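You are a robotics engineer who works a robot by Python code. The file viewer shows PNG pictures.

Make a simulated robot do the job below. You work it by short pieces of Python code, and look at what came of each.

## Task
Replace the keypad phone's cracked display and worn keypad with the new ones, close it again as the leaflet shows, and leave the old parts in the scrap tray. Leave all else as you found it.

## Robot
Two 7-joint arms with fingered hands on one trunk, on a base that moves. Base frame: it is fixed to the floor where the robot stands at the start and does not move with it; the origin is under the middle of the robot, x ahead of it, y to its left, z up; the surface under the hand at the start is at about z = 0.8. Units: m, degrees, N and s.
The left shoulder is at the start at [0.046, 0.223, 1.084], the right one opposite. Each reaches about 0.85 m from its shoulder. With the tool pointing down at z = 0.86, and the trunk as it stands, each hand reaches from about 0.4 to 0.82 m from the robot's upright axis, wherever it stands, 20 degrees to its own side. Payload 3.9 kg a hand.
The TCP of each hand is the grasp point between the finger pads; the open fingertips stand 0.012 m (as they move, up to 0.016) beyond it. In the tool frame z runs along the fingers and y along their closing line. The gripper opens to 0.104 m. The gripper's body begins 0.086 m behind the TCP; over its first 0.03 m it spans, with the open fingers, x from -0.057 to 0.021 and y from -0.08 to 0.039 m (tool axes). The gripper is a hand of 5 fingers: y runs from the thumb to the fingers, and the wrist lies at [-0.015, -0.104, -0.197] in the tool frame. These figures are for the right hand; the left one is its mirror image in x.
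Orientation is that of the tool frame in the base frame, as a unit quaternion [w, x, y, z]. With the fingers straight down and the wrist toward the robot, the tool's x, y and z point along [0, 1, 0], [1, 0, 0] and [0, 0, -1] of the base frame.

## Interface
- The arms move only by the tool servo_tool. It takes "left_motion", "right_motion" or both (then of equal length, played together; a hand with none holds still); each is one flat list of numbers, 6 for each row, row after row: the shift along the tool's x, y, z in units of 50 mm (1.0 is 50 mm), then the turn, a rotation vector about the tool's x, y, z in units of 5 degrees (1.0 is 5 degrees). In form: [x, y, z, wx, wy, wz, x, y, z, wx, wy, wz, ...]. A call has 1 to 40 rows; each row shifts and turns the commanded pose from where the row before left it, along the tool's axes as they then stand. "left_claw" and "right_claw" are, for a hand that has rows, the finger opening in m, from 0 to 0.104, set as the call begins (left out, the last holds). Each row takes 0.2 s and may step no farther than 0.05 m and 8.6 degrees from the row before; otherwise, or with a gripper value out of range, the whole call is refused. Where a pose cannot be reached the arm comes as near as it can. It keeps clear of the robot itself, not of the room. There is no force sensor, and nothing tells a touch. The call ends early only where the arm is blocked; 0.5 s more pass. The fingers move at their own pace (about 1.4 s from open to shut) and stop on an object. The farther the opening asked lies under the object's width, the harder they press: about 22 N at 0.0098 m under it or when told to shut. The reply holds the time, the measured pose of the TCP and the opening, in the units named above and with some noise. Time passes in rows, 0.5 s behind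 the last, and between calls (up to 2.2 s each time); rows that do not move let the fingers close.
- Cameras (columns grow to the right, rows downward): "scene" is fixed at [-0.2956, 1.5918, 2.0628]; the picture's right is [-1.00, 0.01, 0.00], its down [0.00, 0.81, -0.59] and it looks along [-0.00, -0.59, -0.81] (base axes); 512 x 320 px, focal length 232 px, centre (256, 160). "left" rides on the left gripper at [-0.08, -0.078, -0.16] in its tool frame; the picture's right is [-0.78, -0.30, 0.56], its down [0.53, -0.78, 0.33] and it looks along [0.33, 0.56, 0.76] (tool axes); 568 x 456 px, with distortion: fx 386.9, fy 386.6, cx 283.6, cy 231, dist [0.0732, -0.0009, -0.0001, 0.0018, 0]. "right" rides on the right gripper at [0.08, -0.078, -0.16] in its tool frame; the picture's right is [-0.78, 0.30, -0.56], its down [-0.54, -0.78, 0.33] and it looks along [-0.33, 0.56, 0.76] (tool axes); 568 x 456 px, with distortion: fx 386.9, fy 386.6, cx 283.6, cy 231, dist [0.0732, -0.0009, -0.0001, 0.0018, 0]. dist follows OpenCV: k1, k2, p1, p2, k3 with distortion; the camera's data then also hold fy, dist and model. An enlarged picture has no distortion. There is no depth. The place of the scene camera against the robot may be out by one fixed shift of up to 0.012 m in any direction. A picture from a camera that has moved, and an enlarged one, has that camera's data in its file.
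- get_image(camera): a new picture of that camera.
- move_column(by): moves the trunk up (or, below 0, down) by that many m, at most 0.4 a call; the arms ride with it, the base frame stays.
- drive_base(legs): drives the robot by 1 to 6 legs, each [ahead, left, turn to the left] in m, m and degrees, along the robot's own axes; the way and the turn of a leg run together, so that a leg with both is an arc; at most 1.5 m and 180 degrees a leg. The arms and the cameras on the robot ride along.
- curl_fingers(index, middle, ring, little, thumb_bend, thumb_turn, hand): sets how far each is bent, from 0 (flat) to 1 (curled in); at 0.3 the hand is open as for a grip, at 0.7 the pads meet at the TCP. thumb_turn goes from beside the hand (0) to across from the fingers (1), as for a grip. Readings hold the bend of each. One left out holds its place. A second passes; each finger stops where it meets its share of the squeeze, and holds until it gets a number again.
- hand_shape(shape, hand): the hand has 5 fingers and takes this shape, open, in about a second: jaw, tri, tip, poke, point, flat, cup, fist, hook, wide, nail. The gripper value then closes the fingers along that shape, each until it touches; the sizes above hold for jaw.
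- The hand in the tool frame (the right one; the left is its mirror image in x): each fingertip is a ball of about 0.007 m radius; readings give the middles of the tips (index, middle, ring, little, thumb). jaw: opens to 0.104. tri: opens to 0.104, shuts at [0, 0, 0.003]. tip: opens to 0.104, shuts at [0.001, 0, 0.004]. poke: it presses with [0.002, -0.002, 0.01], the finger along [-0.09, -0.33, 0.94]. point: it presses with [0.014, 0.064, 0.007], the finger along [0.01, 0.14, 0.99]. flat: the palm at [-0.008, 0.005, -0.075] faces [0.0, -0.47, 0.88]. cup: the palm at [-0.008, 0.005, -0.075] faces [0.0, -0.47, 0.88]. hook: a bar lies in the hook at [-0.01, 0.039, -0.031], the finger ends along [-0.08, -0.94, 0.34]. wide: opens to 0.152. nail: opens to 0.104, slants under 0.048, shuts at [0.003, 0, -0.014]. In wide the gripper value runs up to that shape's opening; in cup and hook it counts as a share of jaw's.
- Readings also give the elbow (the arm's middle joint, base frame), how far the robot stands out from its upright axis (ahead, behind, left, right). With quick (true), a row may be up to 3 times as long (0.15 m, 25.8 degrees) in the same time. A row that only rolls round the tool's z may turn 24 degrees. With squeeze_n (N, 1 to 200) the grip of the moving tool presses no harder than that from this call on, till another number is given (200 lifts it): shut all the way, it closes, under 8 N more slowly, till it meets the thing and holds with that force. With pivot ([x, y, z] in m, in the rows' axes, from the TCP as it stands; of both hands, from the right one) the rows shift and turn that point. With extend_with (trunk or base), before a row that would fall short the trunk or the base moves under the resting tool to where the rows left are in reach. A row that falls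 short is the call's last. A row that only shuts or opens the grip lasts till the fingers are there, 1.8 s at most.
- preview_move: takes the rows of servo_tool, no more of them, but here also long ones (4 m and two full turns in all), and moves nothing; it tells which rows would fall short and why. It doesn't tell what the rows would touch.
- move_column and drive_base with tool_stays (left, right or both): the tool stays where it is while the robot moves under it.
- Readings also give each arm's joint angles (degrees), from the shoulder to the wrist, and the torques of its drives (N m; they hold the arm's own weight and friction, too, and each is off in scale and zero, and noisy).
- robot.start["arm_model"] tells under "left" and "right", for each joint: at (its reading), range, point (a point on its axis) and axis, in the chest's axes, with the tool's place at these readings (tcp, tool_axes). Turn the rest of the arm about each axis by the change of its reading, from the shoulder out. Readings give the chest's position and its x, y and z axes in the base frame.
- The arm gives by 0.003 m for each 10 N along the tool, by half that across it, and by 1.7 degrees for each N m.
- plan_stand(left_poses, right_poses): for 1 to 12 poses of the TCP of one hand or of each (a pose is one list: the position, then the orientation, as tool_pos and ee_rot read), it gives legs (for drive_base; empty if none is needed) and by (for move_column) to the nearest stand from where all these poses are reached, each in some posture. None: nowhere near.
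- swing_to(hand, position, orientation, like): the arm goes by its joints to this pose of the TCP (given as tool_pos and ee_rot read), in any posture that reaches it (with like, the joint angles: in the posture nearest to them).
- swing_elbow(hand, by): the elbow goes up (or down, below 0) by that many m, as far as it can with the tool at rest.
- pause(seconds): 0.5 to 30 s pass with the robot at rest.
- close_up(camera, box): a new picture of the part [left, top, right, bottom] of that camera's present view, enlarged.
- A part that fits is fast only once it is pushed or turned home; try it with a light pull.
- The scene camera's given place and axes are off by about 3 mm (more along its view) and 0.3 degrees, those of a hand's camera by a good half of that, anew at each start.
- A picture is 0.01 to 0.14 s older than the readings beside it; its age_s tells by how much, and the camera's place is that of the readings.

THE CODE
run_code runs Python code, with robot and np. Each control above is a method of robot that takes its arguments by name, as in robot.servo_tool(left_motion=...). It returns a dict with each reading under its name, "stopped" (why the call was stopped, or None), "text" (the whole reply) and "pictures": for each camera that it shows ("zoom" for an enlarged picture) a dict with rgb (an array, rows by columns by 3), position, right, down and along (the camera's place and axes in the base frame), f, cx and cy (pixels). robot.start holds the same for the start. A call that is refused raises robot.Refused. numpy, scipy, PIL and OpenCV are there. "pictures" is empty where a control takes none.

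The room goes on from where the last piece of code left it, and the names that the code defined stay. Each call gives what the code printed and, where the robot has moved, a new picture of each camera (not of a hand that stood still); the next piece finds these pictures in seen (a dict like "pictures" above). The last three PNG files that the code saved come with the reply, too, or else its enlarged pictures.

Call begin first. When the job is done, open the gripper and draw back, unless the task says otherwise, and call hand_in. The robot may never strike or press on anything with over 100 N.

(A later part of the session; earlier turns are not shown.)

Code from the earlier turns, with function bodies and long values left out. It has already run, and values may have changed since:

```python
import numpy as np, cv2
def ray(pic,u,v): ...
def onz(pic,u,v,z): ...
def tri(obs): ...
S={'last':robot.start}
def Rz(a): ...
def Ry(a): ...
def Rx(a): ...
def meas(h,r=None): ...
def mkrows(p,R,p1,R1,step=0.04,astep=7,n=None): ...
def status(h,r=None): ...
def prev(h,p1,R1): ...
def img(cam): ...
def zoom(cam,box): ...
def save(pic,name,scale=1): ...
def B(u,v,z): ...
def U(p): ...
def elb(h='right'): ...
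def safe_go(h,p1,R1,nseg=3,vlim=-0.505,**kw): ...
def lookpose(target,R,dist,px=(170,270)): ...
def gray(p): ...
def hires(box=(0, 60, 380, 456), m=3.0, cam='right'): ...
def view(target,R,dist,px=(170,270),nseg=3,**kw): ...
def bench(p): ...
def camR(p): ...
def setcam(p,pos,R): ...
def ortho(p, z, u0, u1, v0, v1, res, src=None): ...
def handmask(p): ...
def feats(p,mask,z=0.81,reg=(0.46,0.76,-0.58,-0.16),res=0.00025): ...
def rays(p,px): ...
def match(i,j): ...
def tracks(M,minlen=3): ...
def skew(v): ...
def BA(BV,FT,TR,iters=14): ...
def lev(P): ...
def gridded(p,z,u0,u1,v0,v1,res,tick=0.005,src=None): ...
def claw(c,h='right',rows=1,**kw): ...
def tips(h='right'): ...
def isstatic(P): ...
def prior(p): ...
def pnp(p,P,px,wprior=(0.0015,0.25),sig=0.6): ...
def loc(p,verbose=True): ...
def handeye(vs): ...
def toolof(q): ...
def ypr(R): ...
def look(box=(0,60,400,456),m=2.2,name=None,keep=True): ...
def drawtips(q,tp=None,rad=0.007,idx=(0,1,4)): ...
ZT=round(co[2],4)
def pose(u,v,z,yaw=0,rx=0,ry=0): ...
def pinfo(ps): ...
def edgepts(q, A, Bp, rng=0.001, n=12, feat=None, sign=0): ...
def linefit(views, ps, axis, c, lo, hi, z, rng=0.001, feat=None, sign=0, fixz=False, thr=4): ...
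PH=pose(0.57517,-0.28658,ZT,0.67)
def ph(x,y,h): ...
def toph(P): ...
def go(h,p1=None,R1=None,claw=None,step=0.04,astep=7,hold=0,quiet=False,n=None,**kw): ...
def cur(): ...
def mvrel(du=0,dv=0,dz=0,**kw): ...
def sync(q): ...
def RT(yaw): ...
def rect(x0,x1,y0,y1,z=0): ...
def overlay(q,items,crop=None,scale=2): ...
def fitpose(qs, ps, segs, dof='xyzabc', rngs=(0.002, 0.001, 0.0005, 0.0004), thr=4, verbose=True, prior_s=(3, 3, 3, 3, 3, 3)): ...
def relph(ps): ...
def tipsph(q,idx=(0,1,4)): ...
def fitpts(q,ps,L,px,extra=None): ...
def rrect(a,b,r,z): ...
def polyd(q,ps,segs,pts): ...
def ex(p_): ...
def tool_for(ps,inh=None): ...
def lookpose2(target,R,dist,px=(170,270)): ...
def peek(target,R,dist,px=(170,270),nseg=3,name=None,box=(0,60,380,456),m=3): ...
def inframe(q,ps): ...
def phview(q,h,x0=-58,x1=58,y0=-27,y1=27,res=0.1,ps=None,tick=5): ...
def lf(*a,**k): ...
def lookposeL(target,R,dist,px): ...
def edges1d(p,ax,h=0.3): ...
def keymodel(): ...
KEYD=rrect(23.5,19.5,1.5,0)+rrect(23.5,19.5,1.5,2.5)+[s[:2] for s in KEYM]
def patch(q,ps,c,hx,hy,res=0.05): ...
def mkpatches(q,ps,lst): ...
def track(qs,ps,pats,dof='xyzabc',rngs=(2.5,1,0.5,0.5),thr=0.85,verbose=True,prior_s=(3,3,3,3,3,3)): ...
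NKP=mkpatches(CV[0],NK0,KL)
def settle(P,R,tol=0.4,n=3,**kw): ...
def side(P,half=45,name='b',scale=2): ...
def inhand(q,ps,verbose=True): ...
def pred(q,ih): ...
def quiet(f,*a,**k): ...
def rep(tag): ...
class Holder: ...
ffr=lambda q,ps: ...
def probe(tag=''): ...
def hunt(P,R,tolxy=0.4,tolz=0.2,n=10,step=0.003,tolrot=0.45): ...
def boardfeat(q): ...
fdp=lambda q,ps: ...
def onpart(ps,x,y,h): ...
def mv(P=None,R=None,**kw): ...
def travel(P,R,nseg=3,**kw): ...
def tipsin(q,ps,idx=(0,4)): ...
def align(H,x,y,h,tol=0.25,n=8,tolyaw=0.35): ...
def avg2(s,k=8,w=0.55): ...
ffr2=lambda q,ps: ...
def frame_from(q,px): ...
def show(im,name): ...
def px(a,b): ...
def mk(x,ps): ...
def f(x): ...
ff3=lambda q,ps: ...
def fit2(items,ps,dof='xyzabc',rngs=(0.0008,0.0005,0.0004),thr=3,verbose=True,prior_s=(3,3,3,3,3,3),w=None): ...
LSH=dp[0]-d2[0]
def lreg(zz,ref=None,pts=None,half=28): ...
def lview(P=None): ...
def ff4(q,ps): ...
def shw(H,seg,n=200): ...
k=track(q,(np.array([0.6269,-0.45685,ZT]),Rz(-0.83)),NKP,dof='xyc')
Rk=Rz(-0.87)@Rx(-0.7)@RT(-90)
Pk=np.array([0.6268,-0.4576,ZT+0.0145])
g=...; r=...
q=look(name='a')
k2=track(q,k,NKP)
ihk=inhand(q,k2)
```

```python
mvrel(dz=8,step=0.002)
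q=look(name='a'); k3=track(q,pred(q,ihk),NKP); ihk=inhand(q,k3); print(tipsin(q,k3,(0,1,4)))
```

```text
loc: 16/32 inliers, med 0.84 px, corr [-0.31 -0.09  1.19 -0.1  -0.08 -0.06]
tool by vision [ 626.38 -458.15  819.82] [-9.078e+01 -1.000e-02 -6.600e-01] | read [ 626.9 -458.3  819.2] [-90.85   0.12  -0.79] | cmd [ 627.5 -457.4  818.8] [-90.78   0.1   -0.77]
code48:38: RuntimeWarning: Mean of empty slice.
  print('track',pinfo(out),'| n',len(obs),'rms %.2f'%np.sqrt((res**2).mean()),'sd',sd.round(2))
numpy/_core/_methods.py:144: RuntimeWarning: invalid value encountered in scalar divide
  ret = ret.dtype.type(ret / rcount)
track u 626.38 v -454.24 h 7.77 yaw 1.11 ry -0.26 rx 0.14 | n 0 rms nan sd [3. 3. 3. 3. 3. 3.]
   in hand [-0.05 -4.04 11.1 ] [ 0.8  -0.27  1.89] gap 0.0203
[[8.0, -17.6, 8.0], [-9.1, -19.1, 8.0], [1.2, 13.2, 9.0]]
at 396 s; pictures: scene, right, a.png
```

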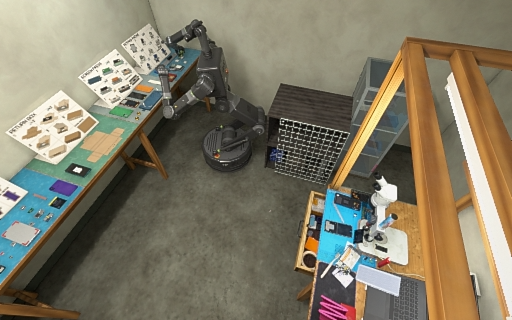

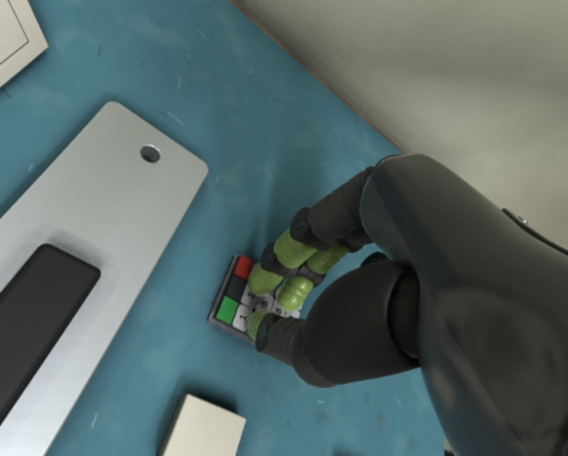

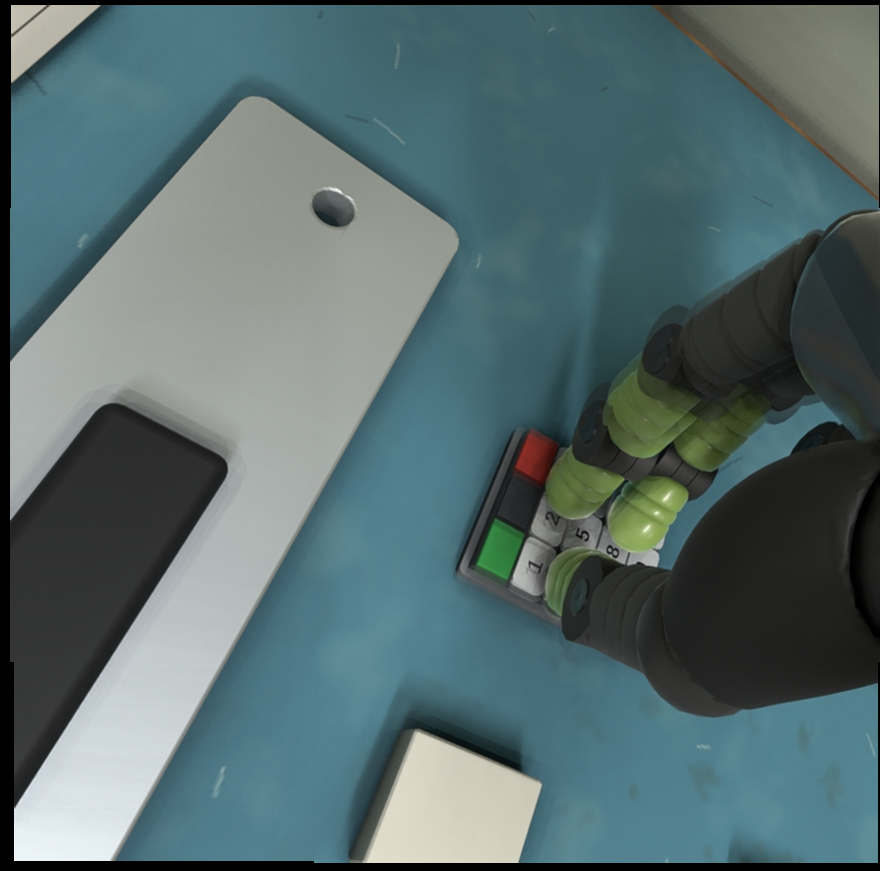

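```python
mvrel(dz=8,step=0.004); mvrel(dz=22,step=0.012)
S['last']=robot.hand_shape(shape='nail',hand='right')
r=claw(0.044,rows=5,squeeze_n=5); print(r['right_finger_gap'],r['right_fingertips'])
q=look(name='a'); sync(q); k=track(q,k2,NKP,rngs=(4,2.5,1,0.5,0.5)); print(tipsin(q,k,(0,4)))
```

```text
0.044 [[0.0008, 0.0285, -0.0129], [-0.0086, -0.0027, -0.0473], [-0.0254, -0.0069, -0.0547], [-0.0359, -0.0087, -0.062], [0.0007, -0.0303, -0.015]]
loc: 29/51 inliers, med 0.75 px, corr [-0.61 -0.07  1.02 -0.05 -0.01 -0.06]
tool by vision [ 626.19 -457.65  849.75] [-9.075e+01 -6.000e-02 -8.400e-01] | read [ 626.5 -457.6  850.7] [-90.85   0.12  -0.79] | cmd [ 627.5 -457.4  848.8] [-90.78   0.1   -0.77]
track u 626.14 v -450.63 h 0.61 yaw 0.17 ry 0.59 rx -0.30 | n 2 rms 0.01 sd [0.99 0.97 2.25 2.97 1.57 0.69]
[[-0.3, -35.7, 61.4], [0.6, 23.1, 62.9]]
at 402 s; pictures: scene, right, a.png
```

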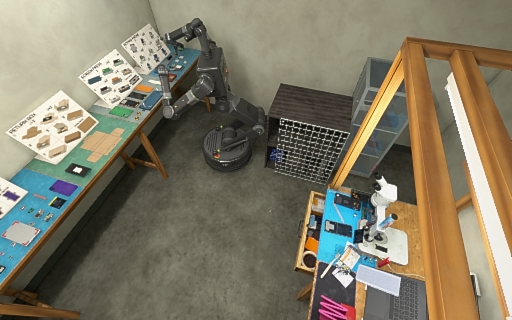

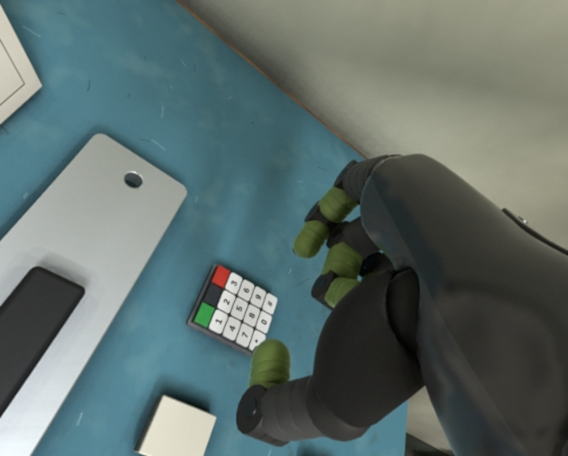

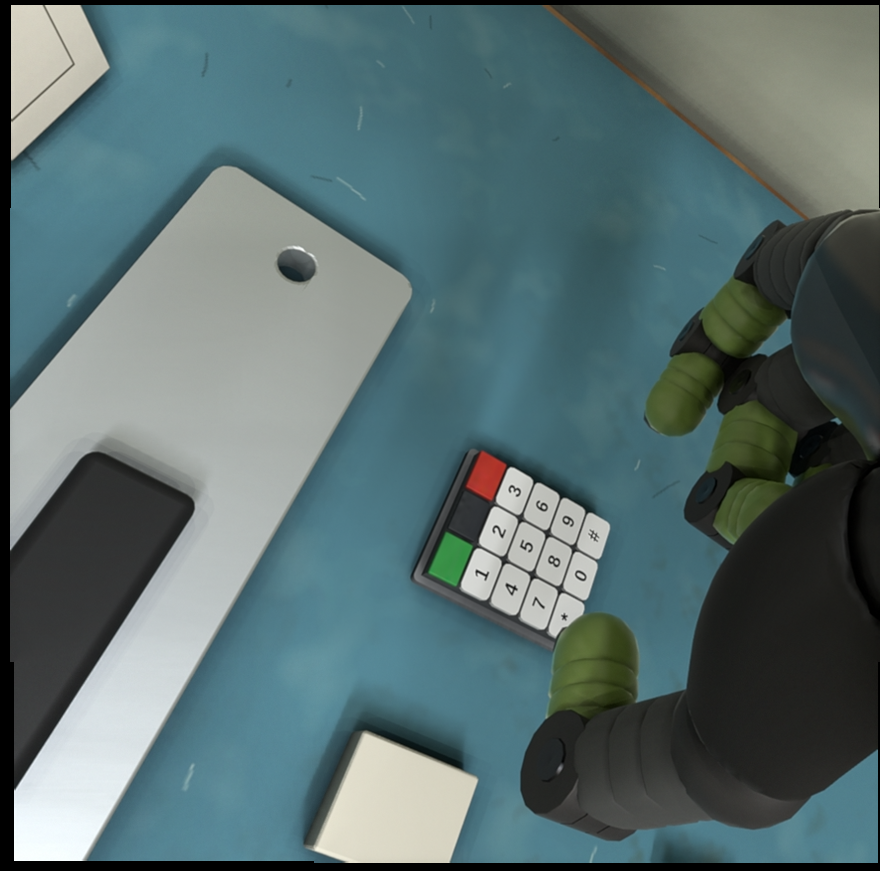

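```python
for yw in (0,2,-2,4,-4):
    kk=track(q,(np.array([0.6262,-0.451,ZT]),Rz(yw)),NKP,dof='xyc',rngs=(3,2.5,1,0.5,0.5))
tp,tR=toolof(q)
def toolpt(u,v,x):
    o,d=ray(q,u,v); o=tR.T@(o-tp); d=tR.T@d; return (o+d*(x/1000-o[0])/d[0])*1000
for x in (7,9,11): print(x,toolpt(551,757,x).round(1),toolpt(535,808,x).round(1),toolpt(527,775,x).round(1))
for p_ in ((363,733),(477,775),(317,843)): print((onz(q,*p_,ZT+0.0085)*1000).round(1))
z=side(tp+tR@np.array([0,-0.04,-0.015]),half=50)
```

```text
track u 625.88 v -450.87 h 0.00 yaw 0.34 ry 0.00 rx 0.00 | n 2 rms 0.12 sd [0.07 0.03 0.29]
track u 625.87 v -450.87 h 0.00 yaw 0.35 ry 0.00 rx 0.00 | n 2 rms 0.13 sd [0.07 0.03 0.29]
track u 625.88 v -450.87 h 0.00 yaw 0.32 ry 0.00 rx 0.00 | n 2 rms 0.13 sd [0.07 0.03 0.29]
track u 625.87 v -450.87 h 0.00 yaw 0.37 ry 0.00 rx 0.00 | n 2 rms 0.13 sd [0.07 0.03 0.29]
track u 625.88 v -450.88 h 0.00 yaw 0.31 ry 0.00 rx 0.00 | n 2 rms 0.13 sd [0.07 0.03 0.28]
7 [  7.  -51.4 -23.2] [  7.  -59.4 -23.6] [  7.  -54.4 -17. ]
9 [  9.  -52.1 -27. ] [  9.  -59.8 -27.3] [  9. -55. -21.]
11 [ 11.  -52.8 -30.7] [ 11.  -60.3 -31.1] [ 11.  -55.6 -24.9]
[ 646.3 -406.8  809.4]
[ 617.2 -408.2  809.4]
[ 645.7 -385.   809.4]
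at 402 s; pictures: b.png
```

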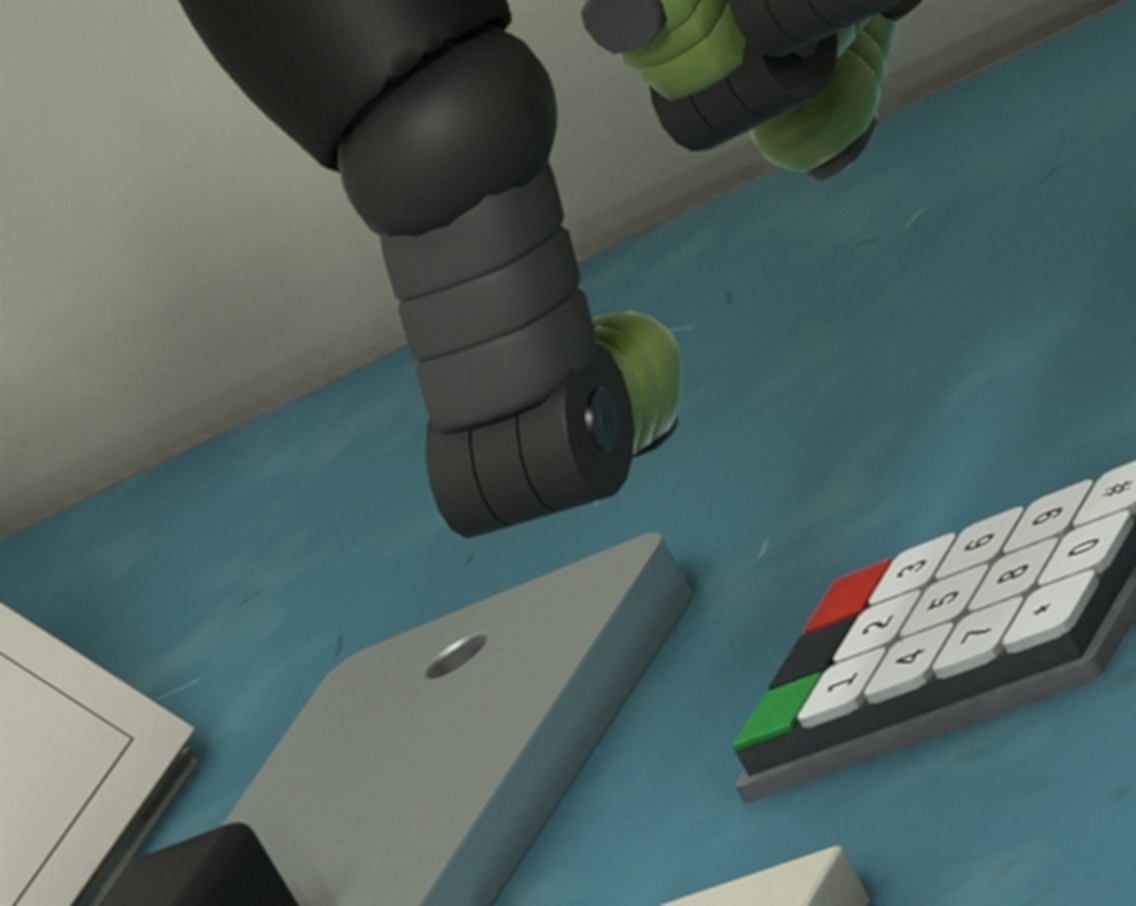

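```python
a=onz(q,457,557,ZT+0.00715); b=onz(q,485,473,ZT+0.00715); c5=onz(q,526,545,ZT+0.0076); c0=onz(q,581,577,ZT+0.0076)
print(a*1000,b*1000,c5*1000,c0*1000, np.degrees(np.arctan2(*(c5-c0)[[1,0]])))
kk=track(q,(np.array([c5[0],c5[1],ZT]),Rz(np.degrees(np.arctan2(*(c5-c0)[[1,0]])))),NKP,dof='xyc',rngs=(3,2.5,1,0.5,0.5))
show(overlay(q,[(kk,KEYD,(255,255,0))],crop=(380,420,660,680),scale=3.5),'a')
```

```text
[ 642.02780495 -451.83457223  808.05      ] [ 644.11803816 -475.52729001  808.05      ] [ 625.99298429 -463.29747593  808.5       ] [ 607.63770747 -462.94806414  808.5       ] -1.0905530390517724
track u 625.85 v -463.00 h 0.00 yaw 0.50 ry 0.00 rx 0.00 | n 11 rms 0.12 sd [0.01 0.01 0.04]
at 402 s; pictures: a.png
```

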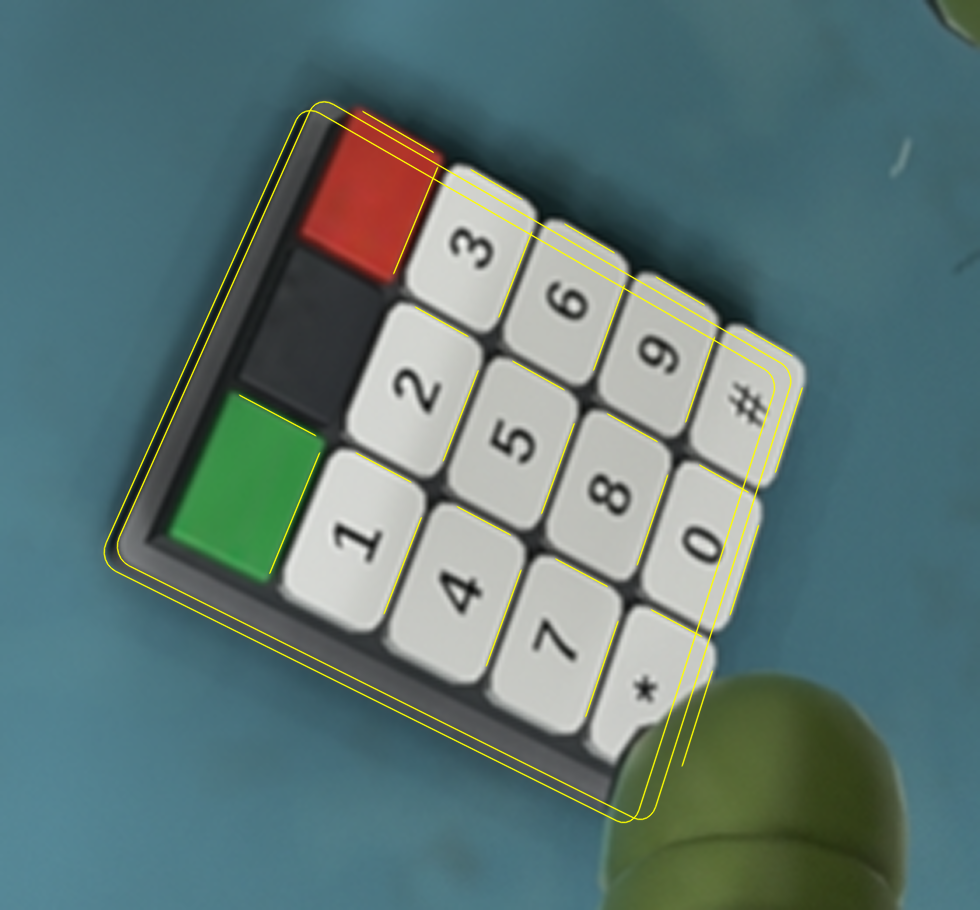

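```python
k=kk; Rk=RT(-90+0.5)
Pk=np.array([0.6242,-0.4638,ZT+0.012])
mv(Pk,Rk,step=0.012,hold=2,claw=0.0425); q=quiet(look); sync(q); print((toolof(q)[0]-[0,0,ZT])*1000,tipsin(q,k,(0,4)),q['n'])
Pk[2]=ZT-0.003
mv(Pk,Rk,step=0.005,hold=1); q=quiet(look); sync(q); k2=track(q,k,NKP); print((toolof(q)[0]-[0,0,ZT])*1000,tipsin(q,k,(0,4)),tipsin(q,k2,(0,4)),q['n'])
save(q,'a'); z=side(k[0],half=45)
```

```text
[ 624.28468878 -463.72985894   12.69474726] [[-0.1, -28.0, 25.7], [-0.3, 27.8, 27.6]] 6
track u 626.18 v -462.78 h 0.77 yaw 0.54 ry -0.15 rx 0.13 | n 10 rms 0.05 sd [0.06 0.06 0.11 0.1  0.1  0.05]
[ 624.85772867 -463.6123878    -2.68139306] [[0.5, -27.9, 10.3], [0.3, 27.9, 12.3]] [[0.2, -28.1, 9.6], [0.0, 27.7, 11.5]] 8
at 404 s; pictures: scene, right, a.png, b.png
```

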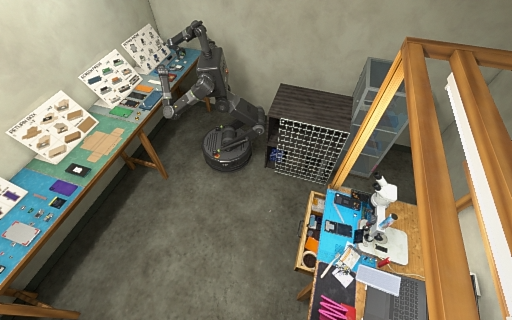

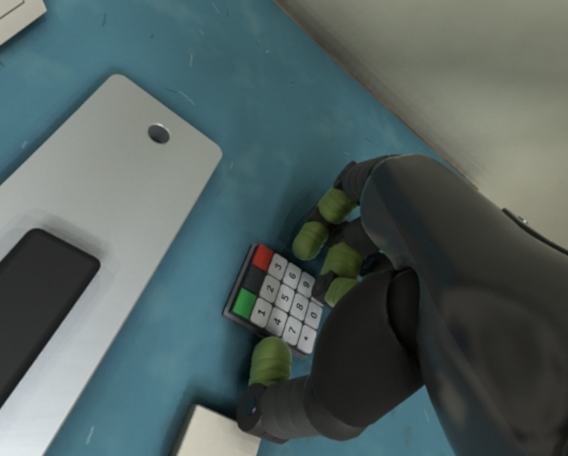

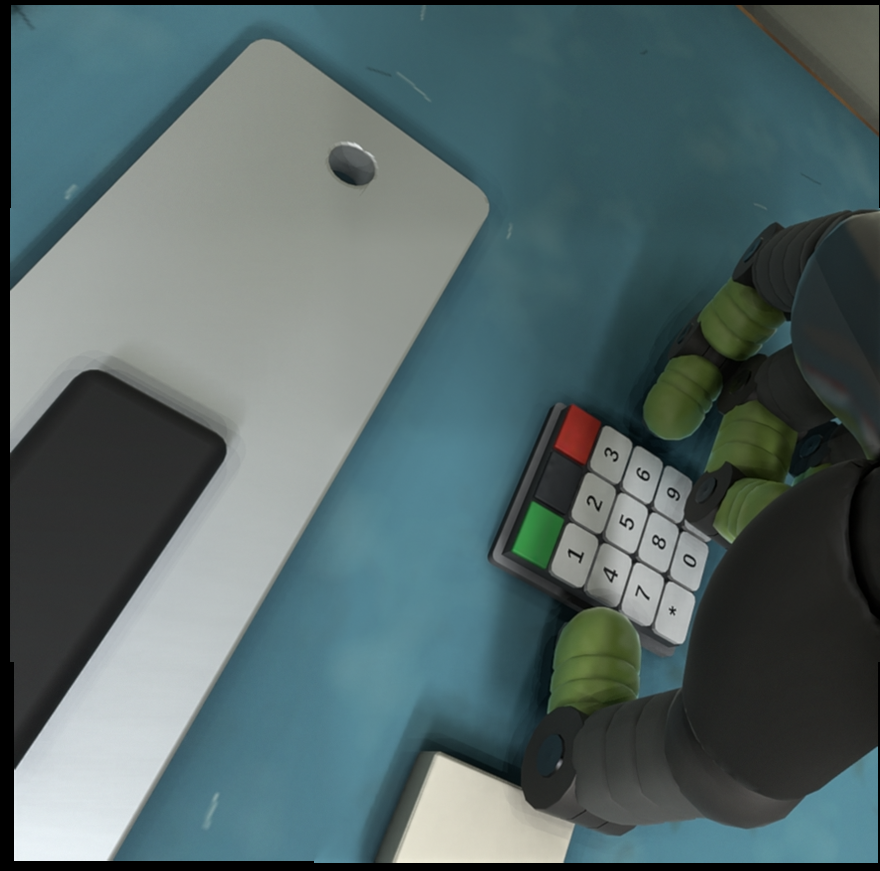

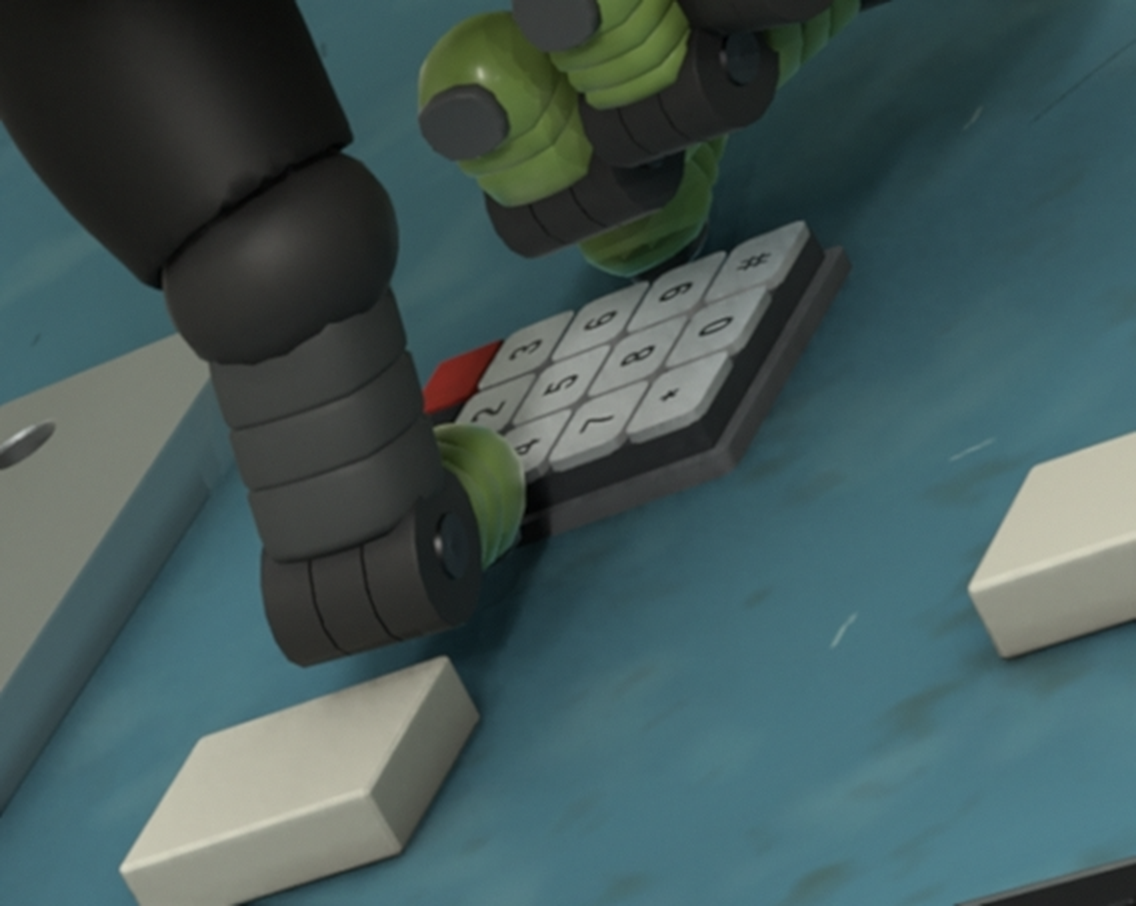

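```python
r=claw(0.039,rows=2,squeeze_n=5); print(r['right_finger_gap'],r['right_fingertips'])
q=quiet(look); k2=track(q,k,NKP); print(tipsin(q,k2,(0,4)),(toolof(q)[0]-[0,0,ZT])*1000)
Pk[2]=ZT-0.0066
mv(Pk,Rk,step=0.0015,hold=1); q=quiet(look); k2=track(q,k,NKP); print((toolof(q)[0]-[0,0,ZT])*1000,tipsin(q,k,(0,4)),tipsin(q,k2,(0,4)),q['n'],S['last']['right_tool_pos'],S['last']['right_fingertips'],S['last']['right_joint torques'])
z=side(k[0],half=45)
```

```text
0.0389 [[0.002, 0.025, -0.0134], [-0.0095, -0.0035, -0.0478], [-0.0251, -0.0073, -0.0563], [-0.0362, -0.0079, -0.0637], [0.0011, -0.0256, -0.0149]]
track u 626.35 v -462.80 h 0.71 yaw 0.58 ry -0.21 rx 0.12 | n 10 rms 0.05 sd [0.06 0.06 0.11 0.1  0.1  0.05]
[[0.6, -25.6, 10.0], [-0.0, 25.0, 11.4]] [ 625.09027486 -463.3982136    -2.7253921 ]
track u 626.10 v -462.66 h 0.66 yaw 0.48 ry -0.30 rx 0.15 | n 9 rms 0.08 sd [0.06 0.06 0.11 0.11 0.11 0.05]
[ 623.83730099 -464.17682283   -6.46037312] [[-0.5, -27.7, 7.7], [-1.7, 26.0, 8.4]] [[-0.7, -28.0, 7.1], [-2.0, 25.7, 7.7]] 7 [0.4432, -0.6386, 0.7939] [[0.0015, 0.0265, -0.0142], [-0.0097, -0.0037, -0.046], [-0.0251, -0.0075, -0.0555], [-0.0375, -0.008, -0.0615], [0.0004, -0.0272, -0.0148]] [9.17, 6.31, 6.35, -1.5, -0.38, -0.4, 0.12]
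at 406 s; pictures: scene, right, b.png
```

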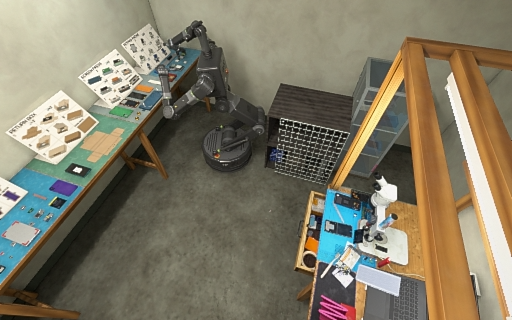

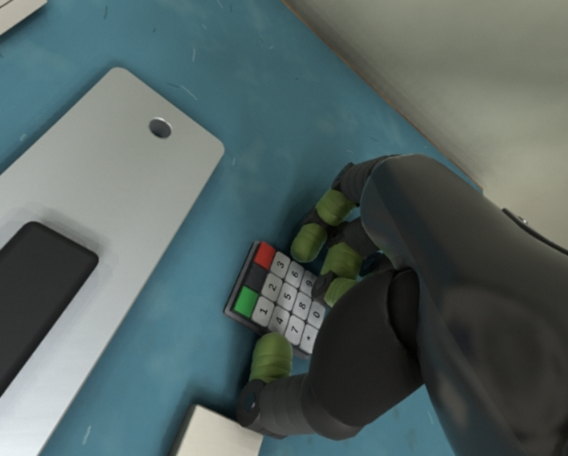

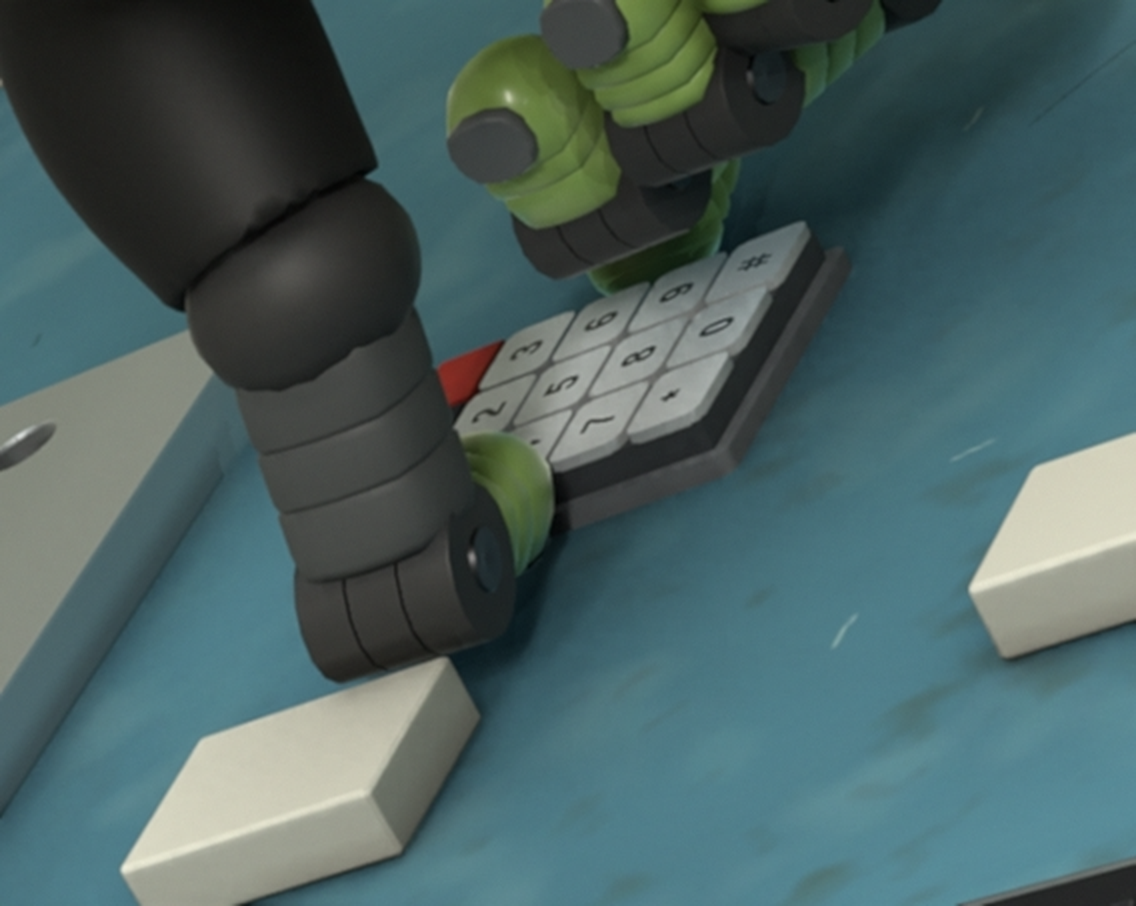

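```python
mvrel(du=0.9,dv=0.8,dz=-0.4,step=0.002,hold=1)
q=quiet(look); k2=track(q,k,NKP); print((toolof(q)[0]-[0,0,ZT])*1000,tipsin(q,k2,(0,4)))
r=claw(0.0,rows=1,squeeze_n=5); print(r['right_finger_gap'],r['clock'])
r=claw(0.0,rows=2,squeeze_n=5); print(r['right_finger_gap'],r['clock'])
q=quiet(look); k2=track(q,k2,NKP); ihk=inhand(q,k2); print(tipsin(q,k2,(0,4)))
mvrel(dz=4,step=0.001)
q=look(name='a'); k3=track(q,pred(q,ihk),NKP); ihk=inhand(q,k3); print(tipsin(q,k3,(0,4)))
z=side(k[0],half=45)
```

```text
track u 626.21 v -462.70 h 0.52 yaw 0.56 ry -0.21 rx -0.15 | n 9 rms 0.08 sd [0.06 0.06 0.11 0.11 0.11 0.05]
[ 623.88319946 -463.49643708   -6.71377618] [[-0.7, -27.3, 6.9], [-2.0, 26.4, 7.6]]
0.0338 407.4
0.034 408.1
track u 626.31 v -462.32 h 0.54 yaw 0.98 ry -0.21 rx -0.02 | n 9 rms 0.05 sd [0.07 0.07 0.12 0.1  0.1  0.05]
   in hand [ 2.27 -0.66 -7.82] [ 0.04 -0.18  0.11] gap 0.034
[[-0.3, -24.3, 6.4], [-0.6, 24.4, 7.4]]
loc: 5/19 inliers, med 0.54 px, corr [ 0.03 -0.   -0.37 -0.14 -0.11  0.07]
tool by vision [ 623.87 -463.54  797.08] [-8.936e+01  5.000e-02  0.000e+00] | read [ 624.2 -463.4  796.9] [-89.35  -0.15   0.21] | cmd [ 625.6 -463.1  795.9] [-8.909e+01  6.000e-02  1.600e-01]
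track u 626.11 v -462.83 h 3.89 yaw 0.68 ry 1.23 rx 0.00 | n 9 rms 0.05 sd [0.07 0.07 0.12 0.11 0.11 0.05]
   in hand [ 2.25 -0.69 -7.71] [-0.    1.28  0.04] gap 0.034
[[-0.4, -24.3, 6.5], [-0.8, 24.4, 7.5]]
at 409 s; pictures: scene, right, a.png, b.png
```

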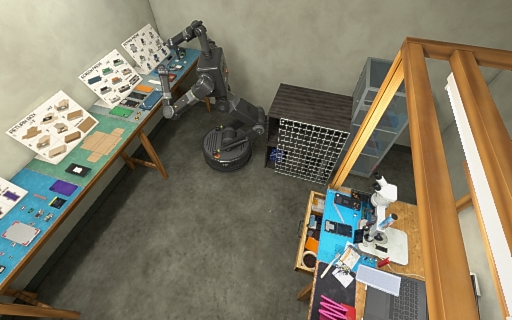

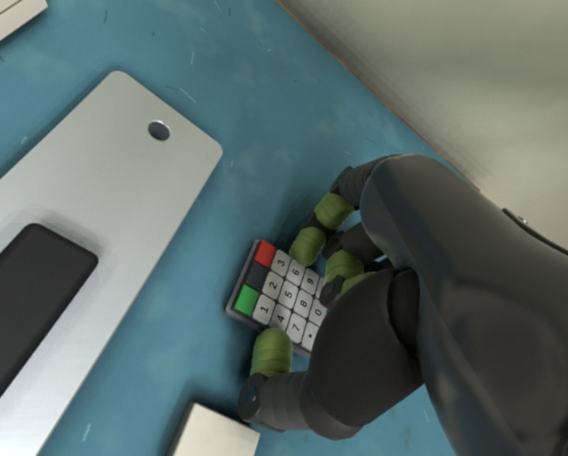

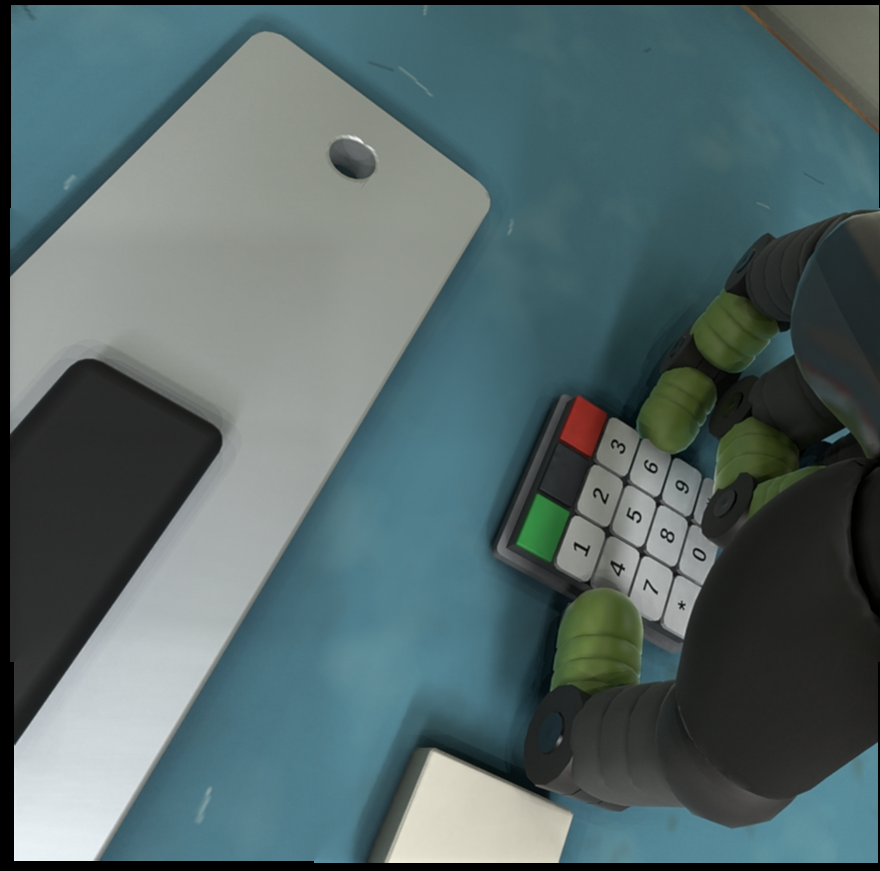

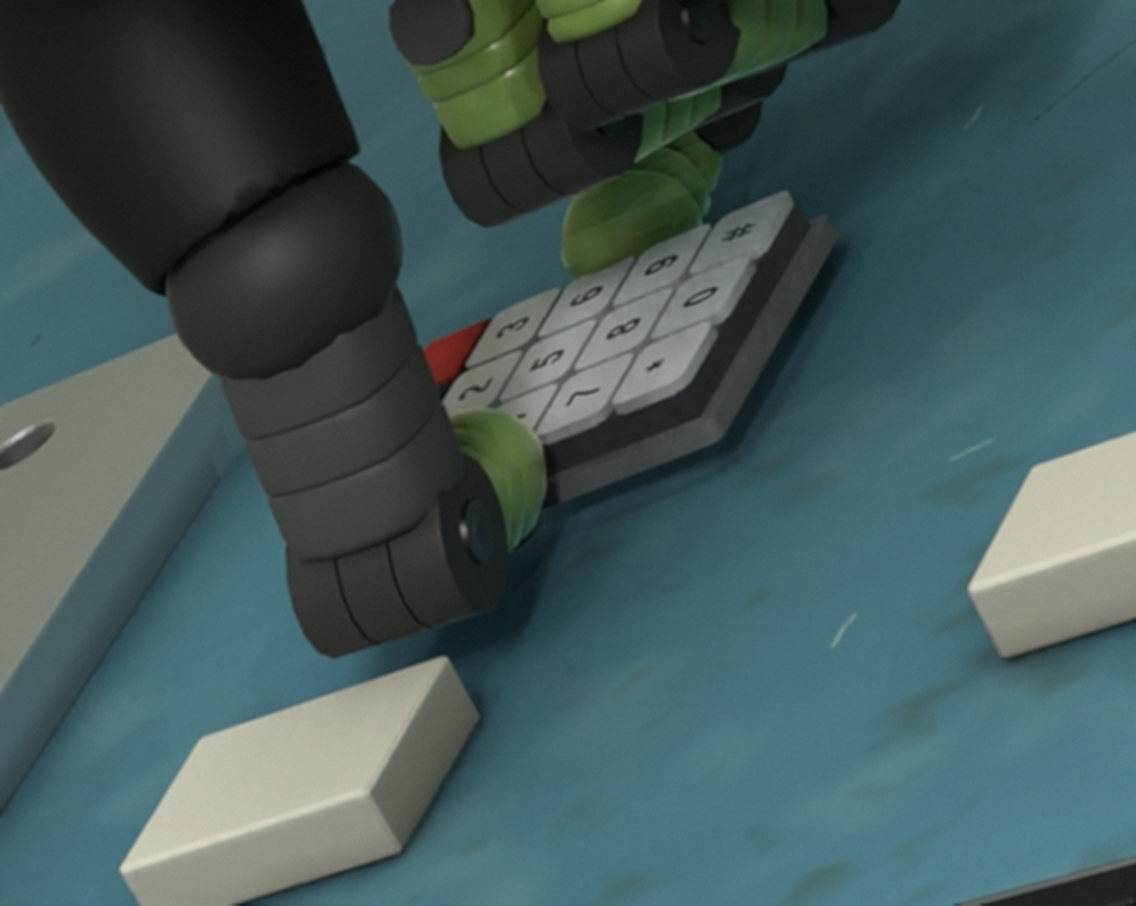

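```python
sync(q)
mvrel(dz=30,step=0.007)
P,R=tool_for((ph(-25.5,0,33.5),PH[1]),ihk)
mv(P,R,step=0.025,astep=2,hold=1)
fk=lambda q,ps: track(q,ps,NKP)
H=Holder(fk,ihk); H.see('over')
S['lz']=side(ph(-20,0,26),half=60,name=None); S['lz']['position']=S['lz']['position']+LSH
shw(H,KEYD)
```

```text
over part x -24.90 y 1.30 h 35.13 yaw 0.08 ry 0.51 rx -0.05 | tool [-27.02   0.55  27.44] inh [ 2.3  -0.74 -7.64] [-0.02  1.8   0.06] n 78 8 gap 0.0338
at 413 s; pictures: scene, right, a.png, b.png
```

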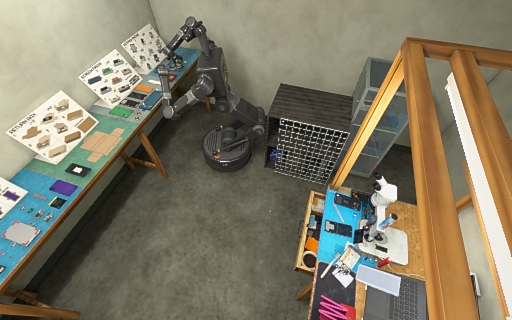

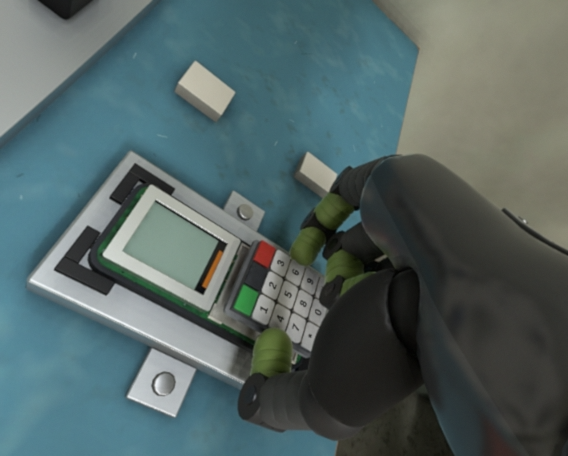

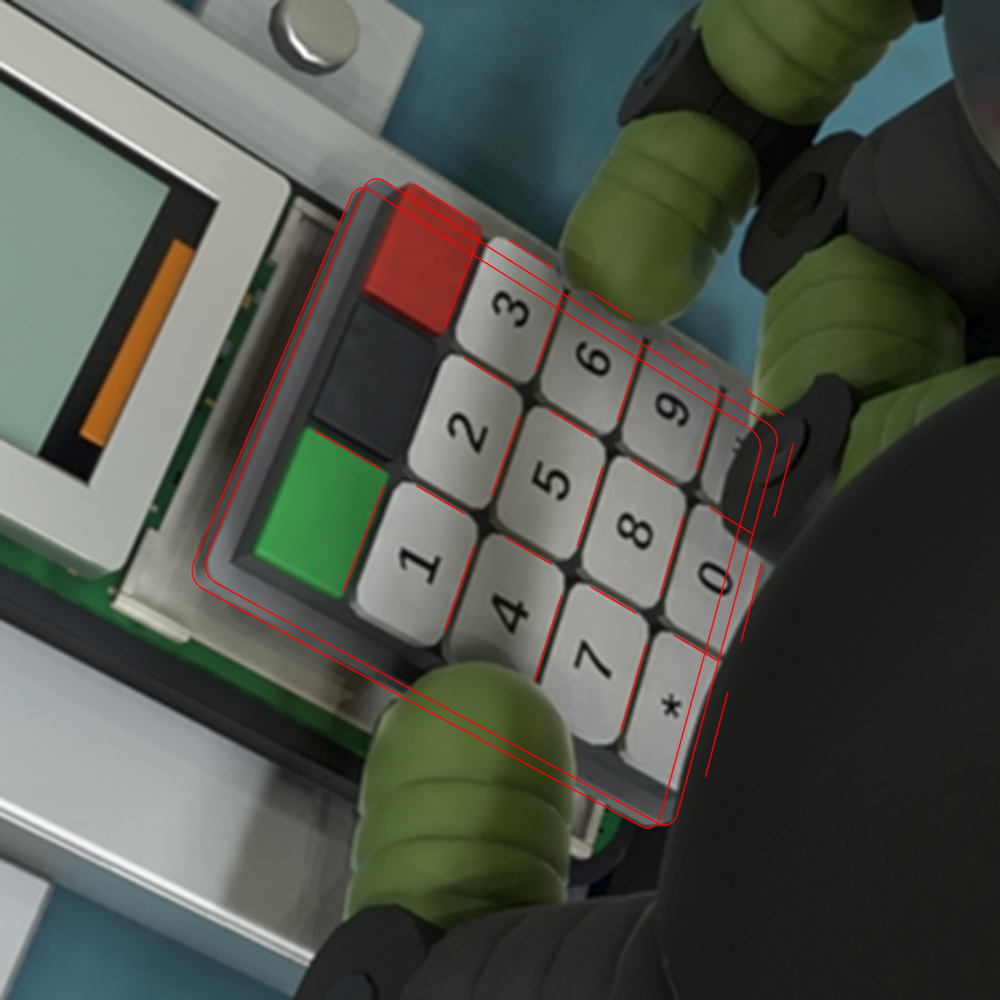

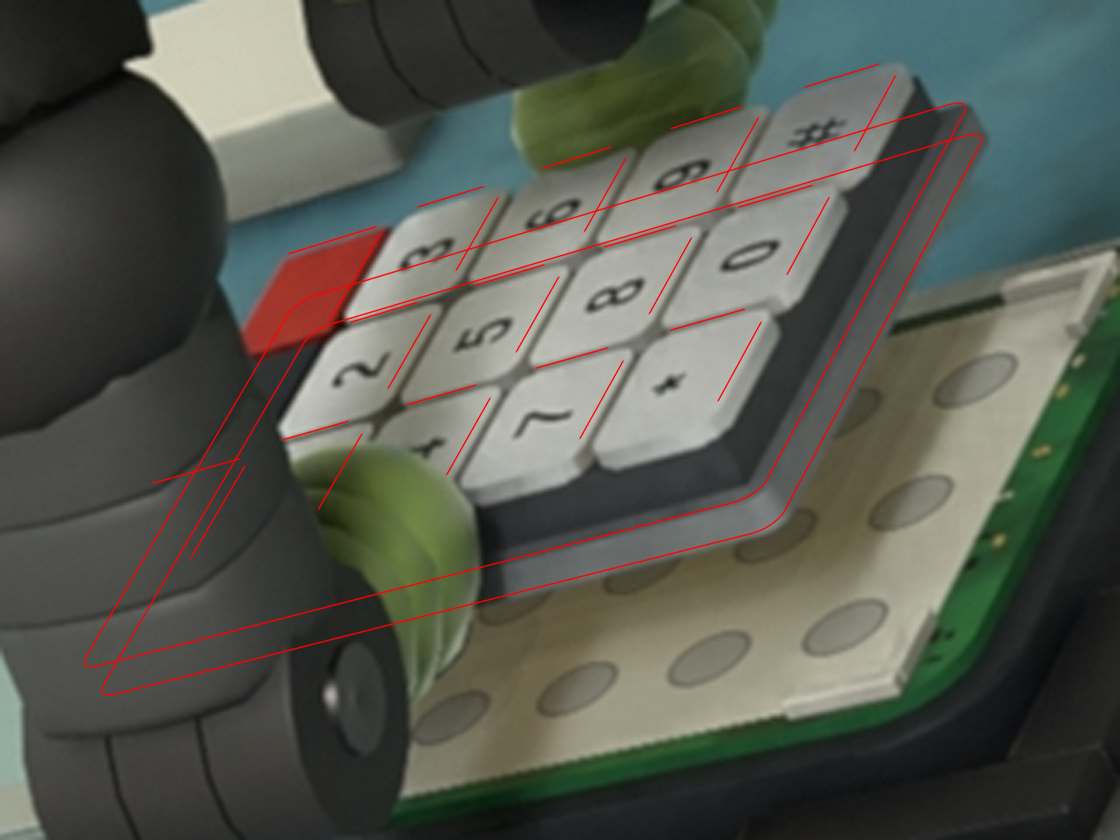

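```python
KX,KY=-25.3,0.15
H.to(KX,KY,30); H.see('30')
H.to(KX,KY,26.5); H.see('26.5')
H.to(KX,KY,24.3); H.see('24.3')
S['lz']=side(ph(-20,0,26),half=60,name=None); S['lz']['position']=S['lz']['position']+LSH
shw(H,KEYD)
z=side(ph(-45,12,23),half=22,name='c')
```

```text
30 part x -25.23 y -1.37 h 28.90 yaw 0.07 ry 0.35 rx 0.24 | tool [-27.32  -2.07  21.2 ] inh [ 2.29 -0.73 -7.64] [-0.01  1.87  0.05] n 68 8 gap 0.0338
26.5 part x -24.73 y 0.08 h 27.25 yaw 0.03 ry -0.07 rx -0.06 | tool [-26.7   -0.61  19.63] inh [ 2.24 -0.69 -7.55] [-0.03  1.96  0.02] n 64 9 gap 0.0338
24.3 part x -24.92 y -1.01 h 23.97 yaw -0.01 ry 0.01 rx -0.01 | tool [-26.9   -1.7   16.35] inh [ 2.24 -0.69 -7.55] [-0.03  1.97  0.02] n 62 9 gap 0.0338
at 415 s; pictures: scene, right, a.png, b.png, c.png
```

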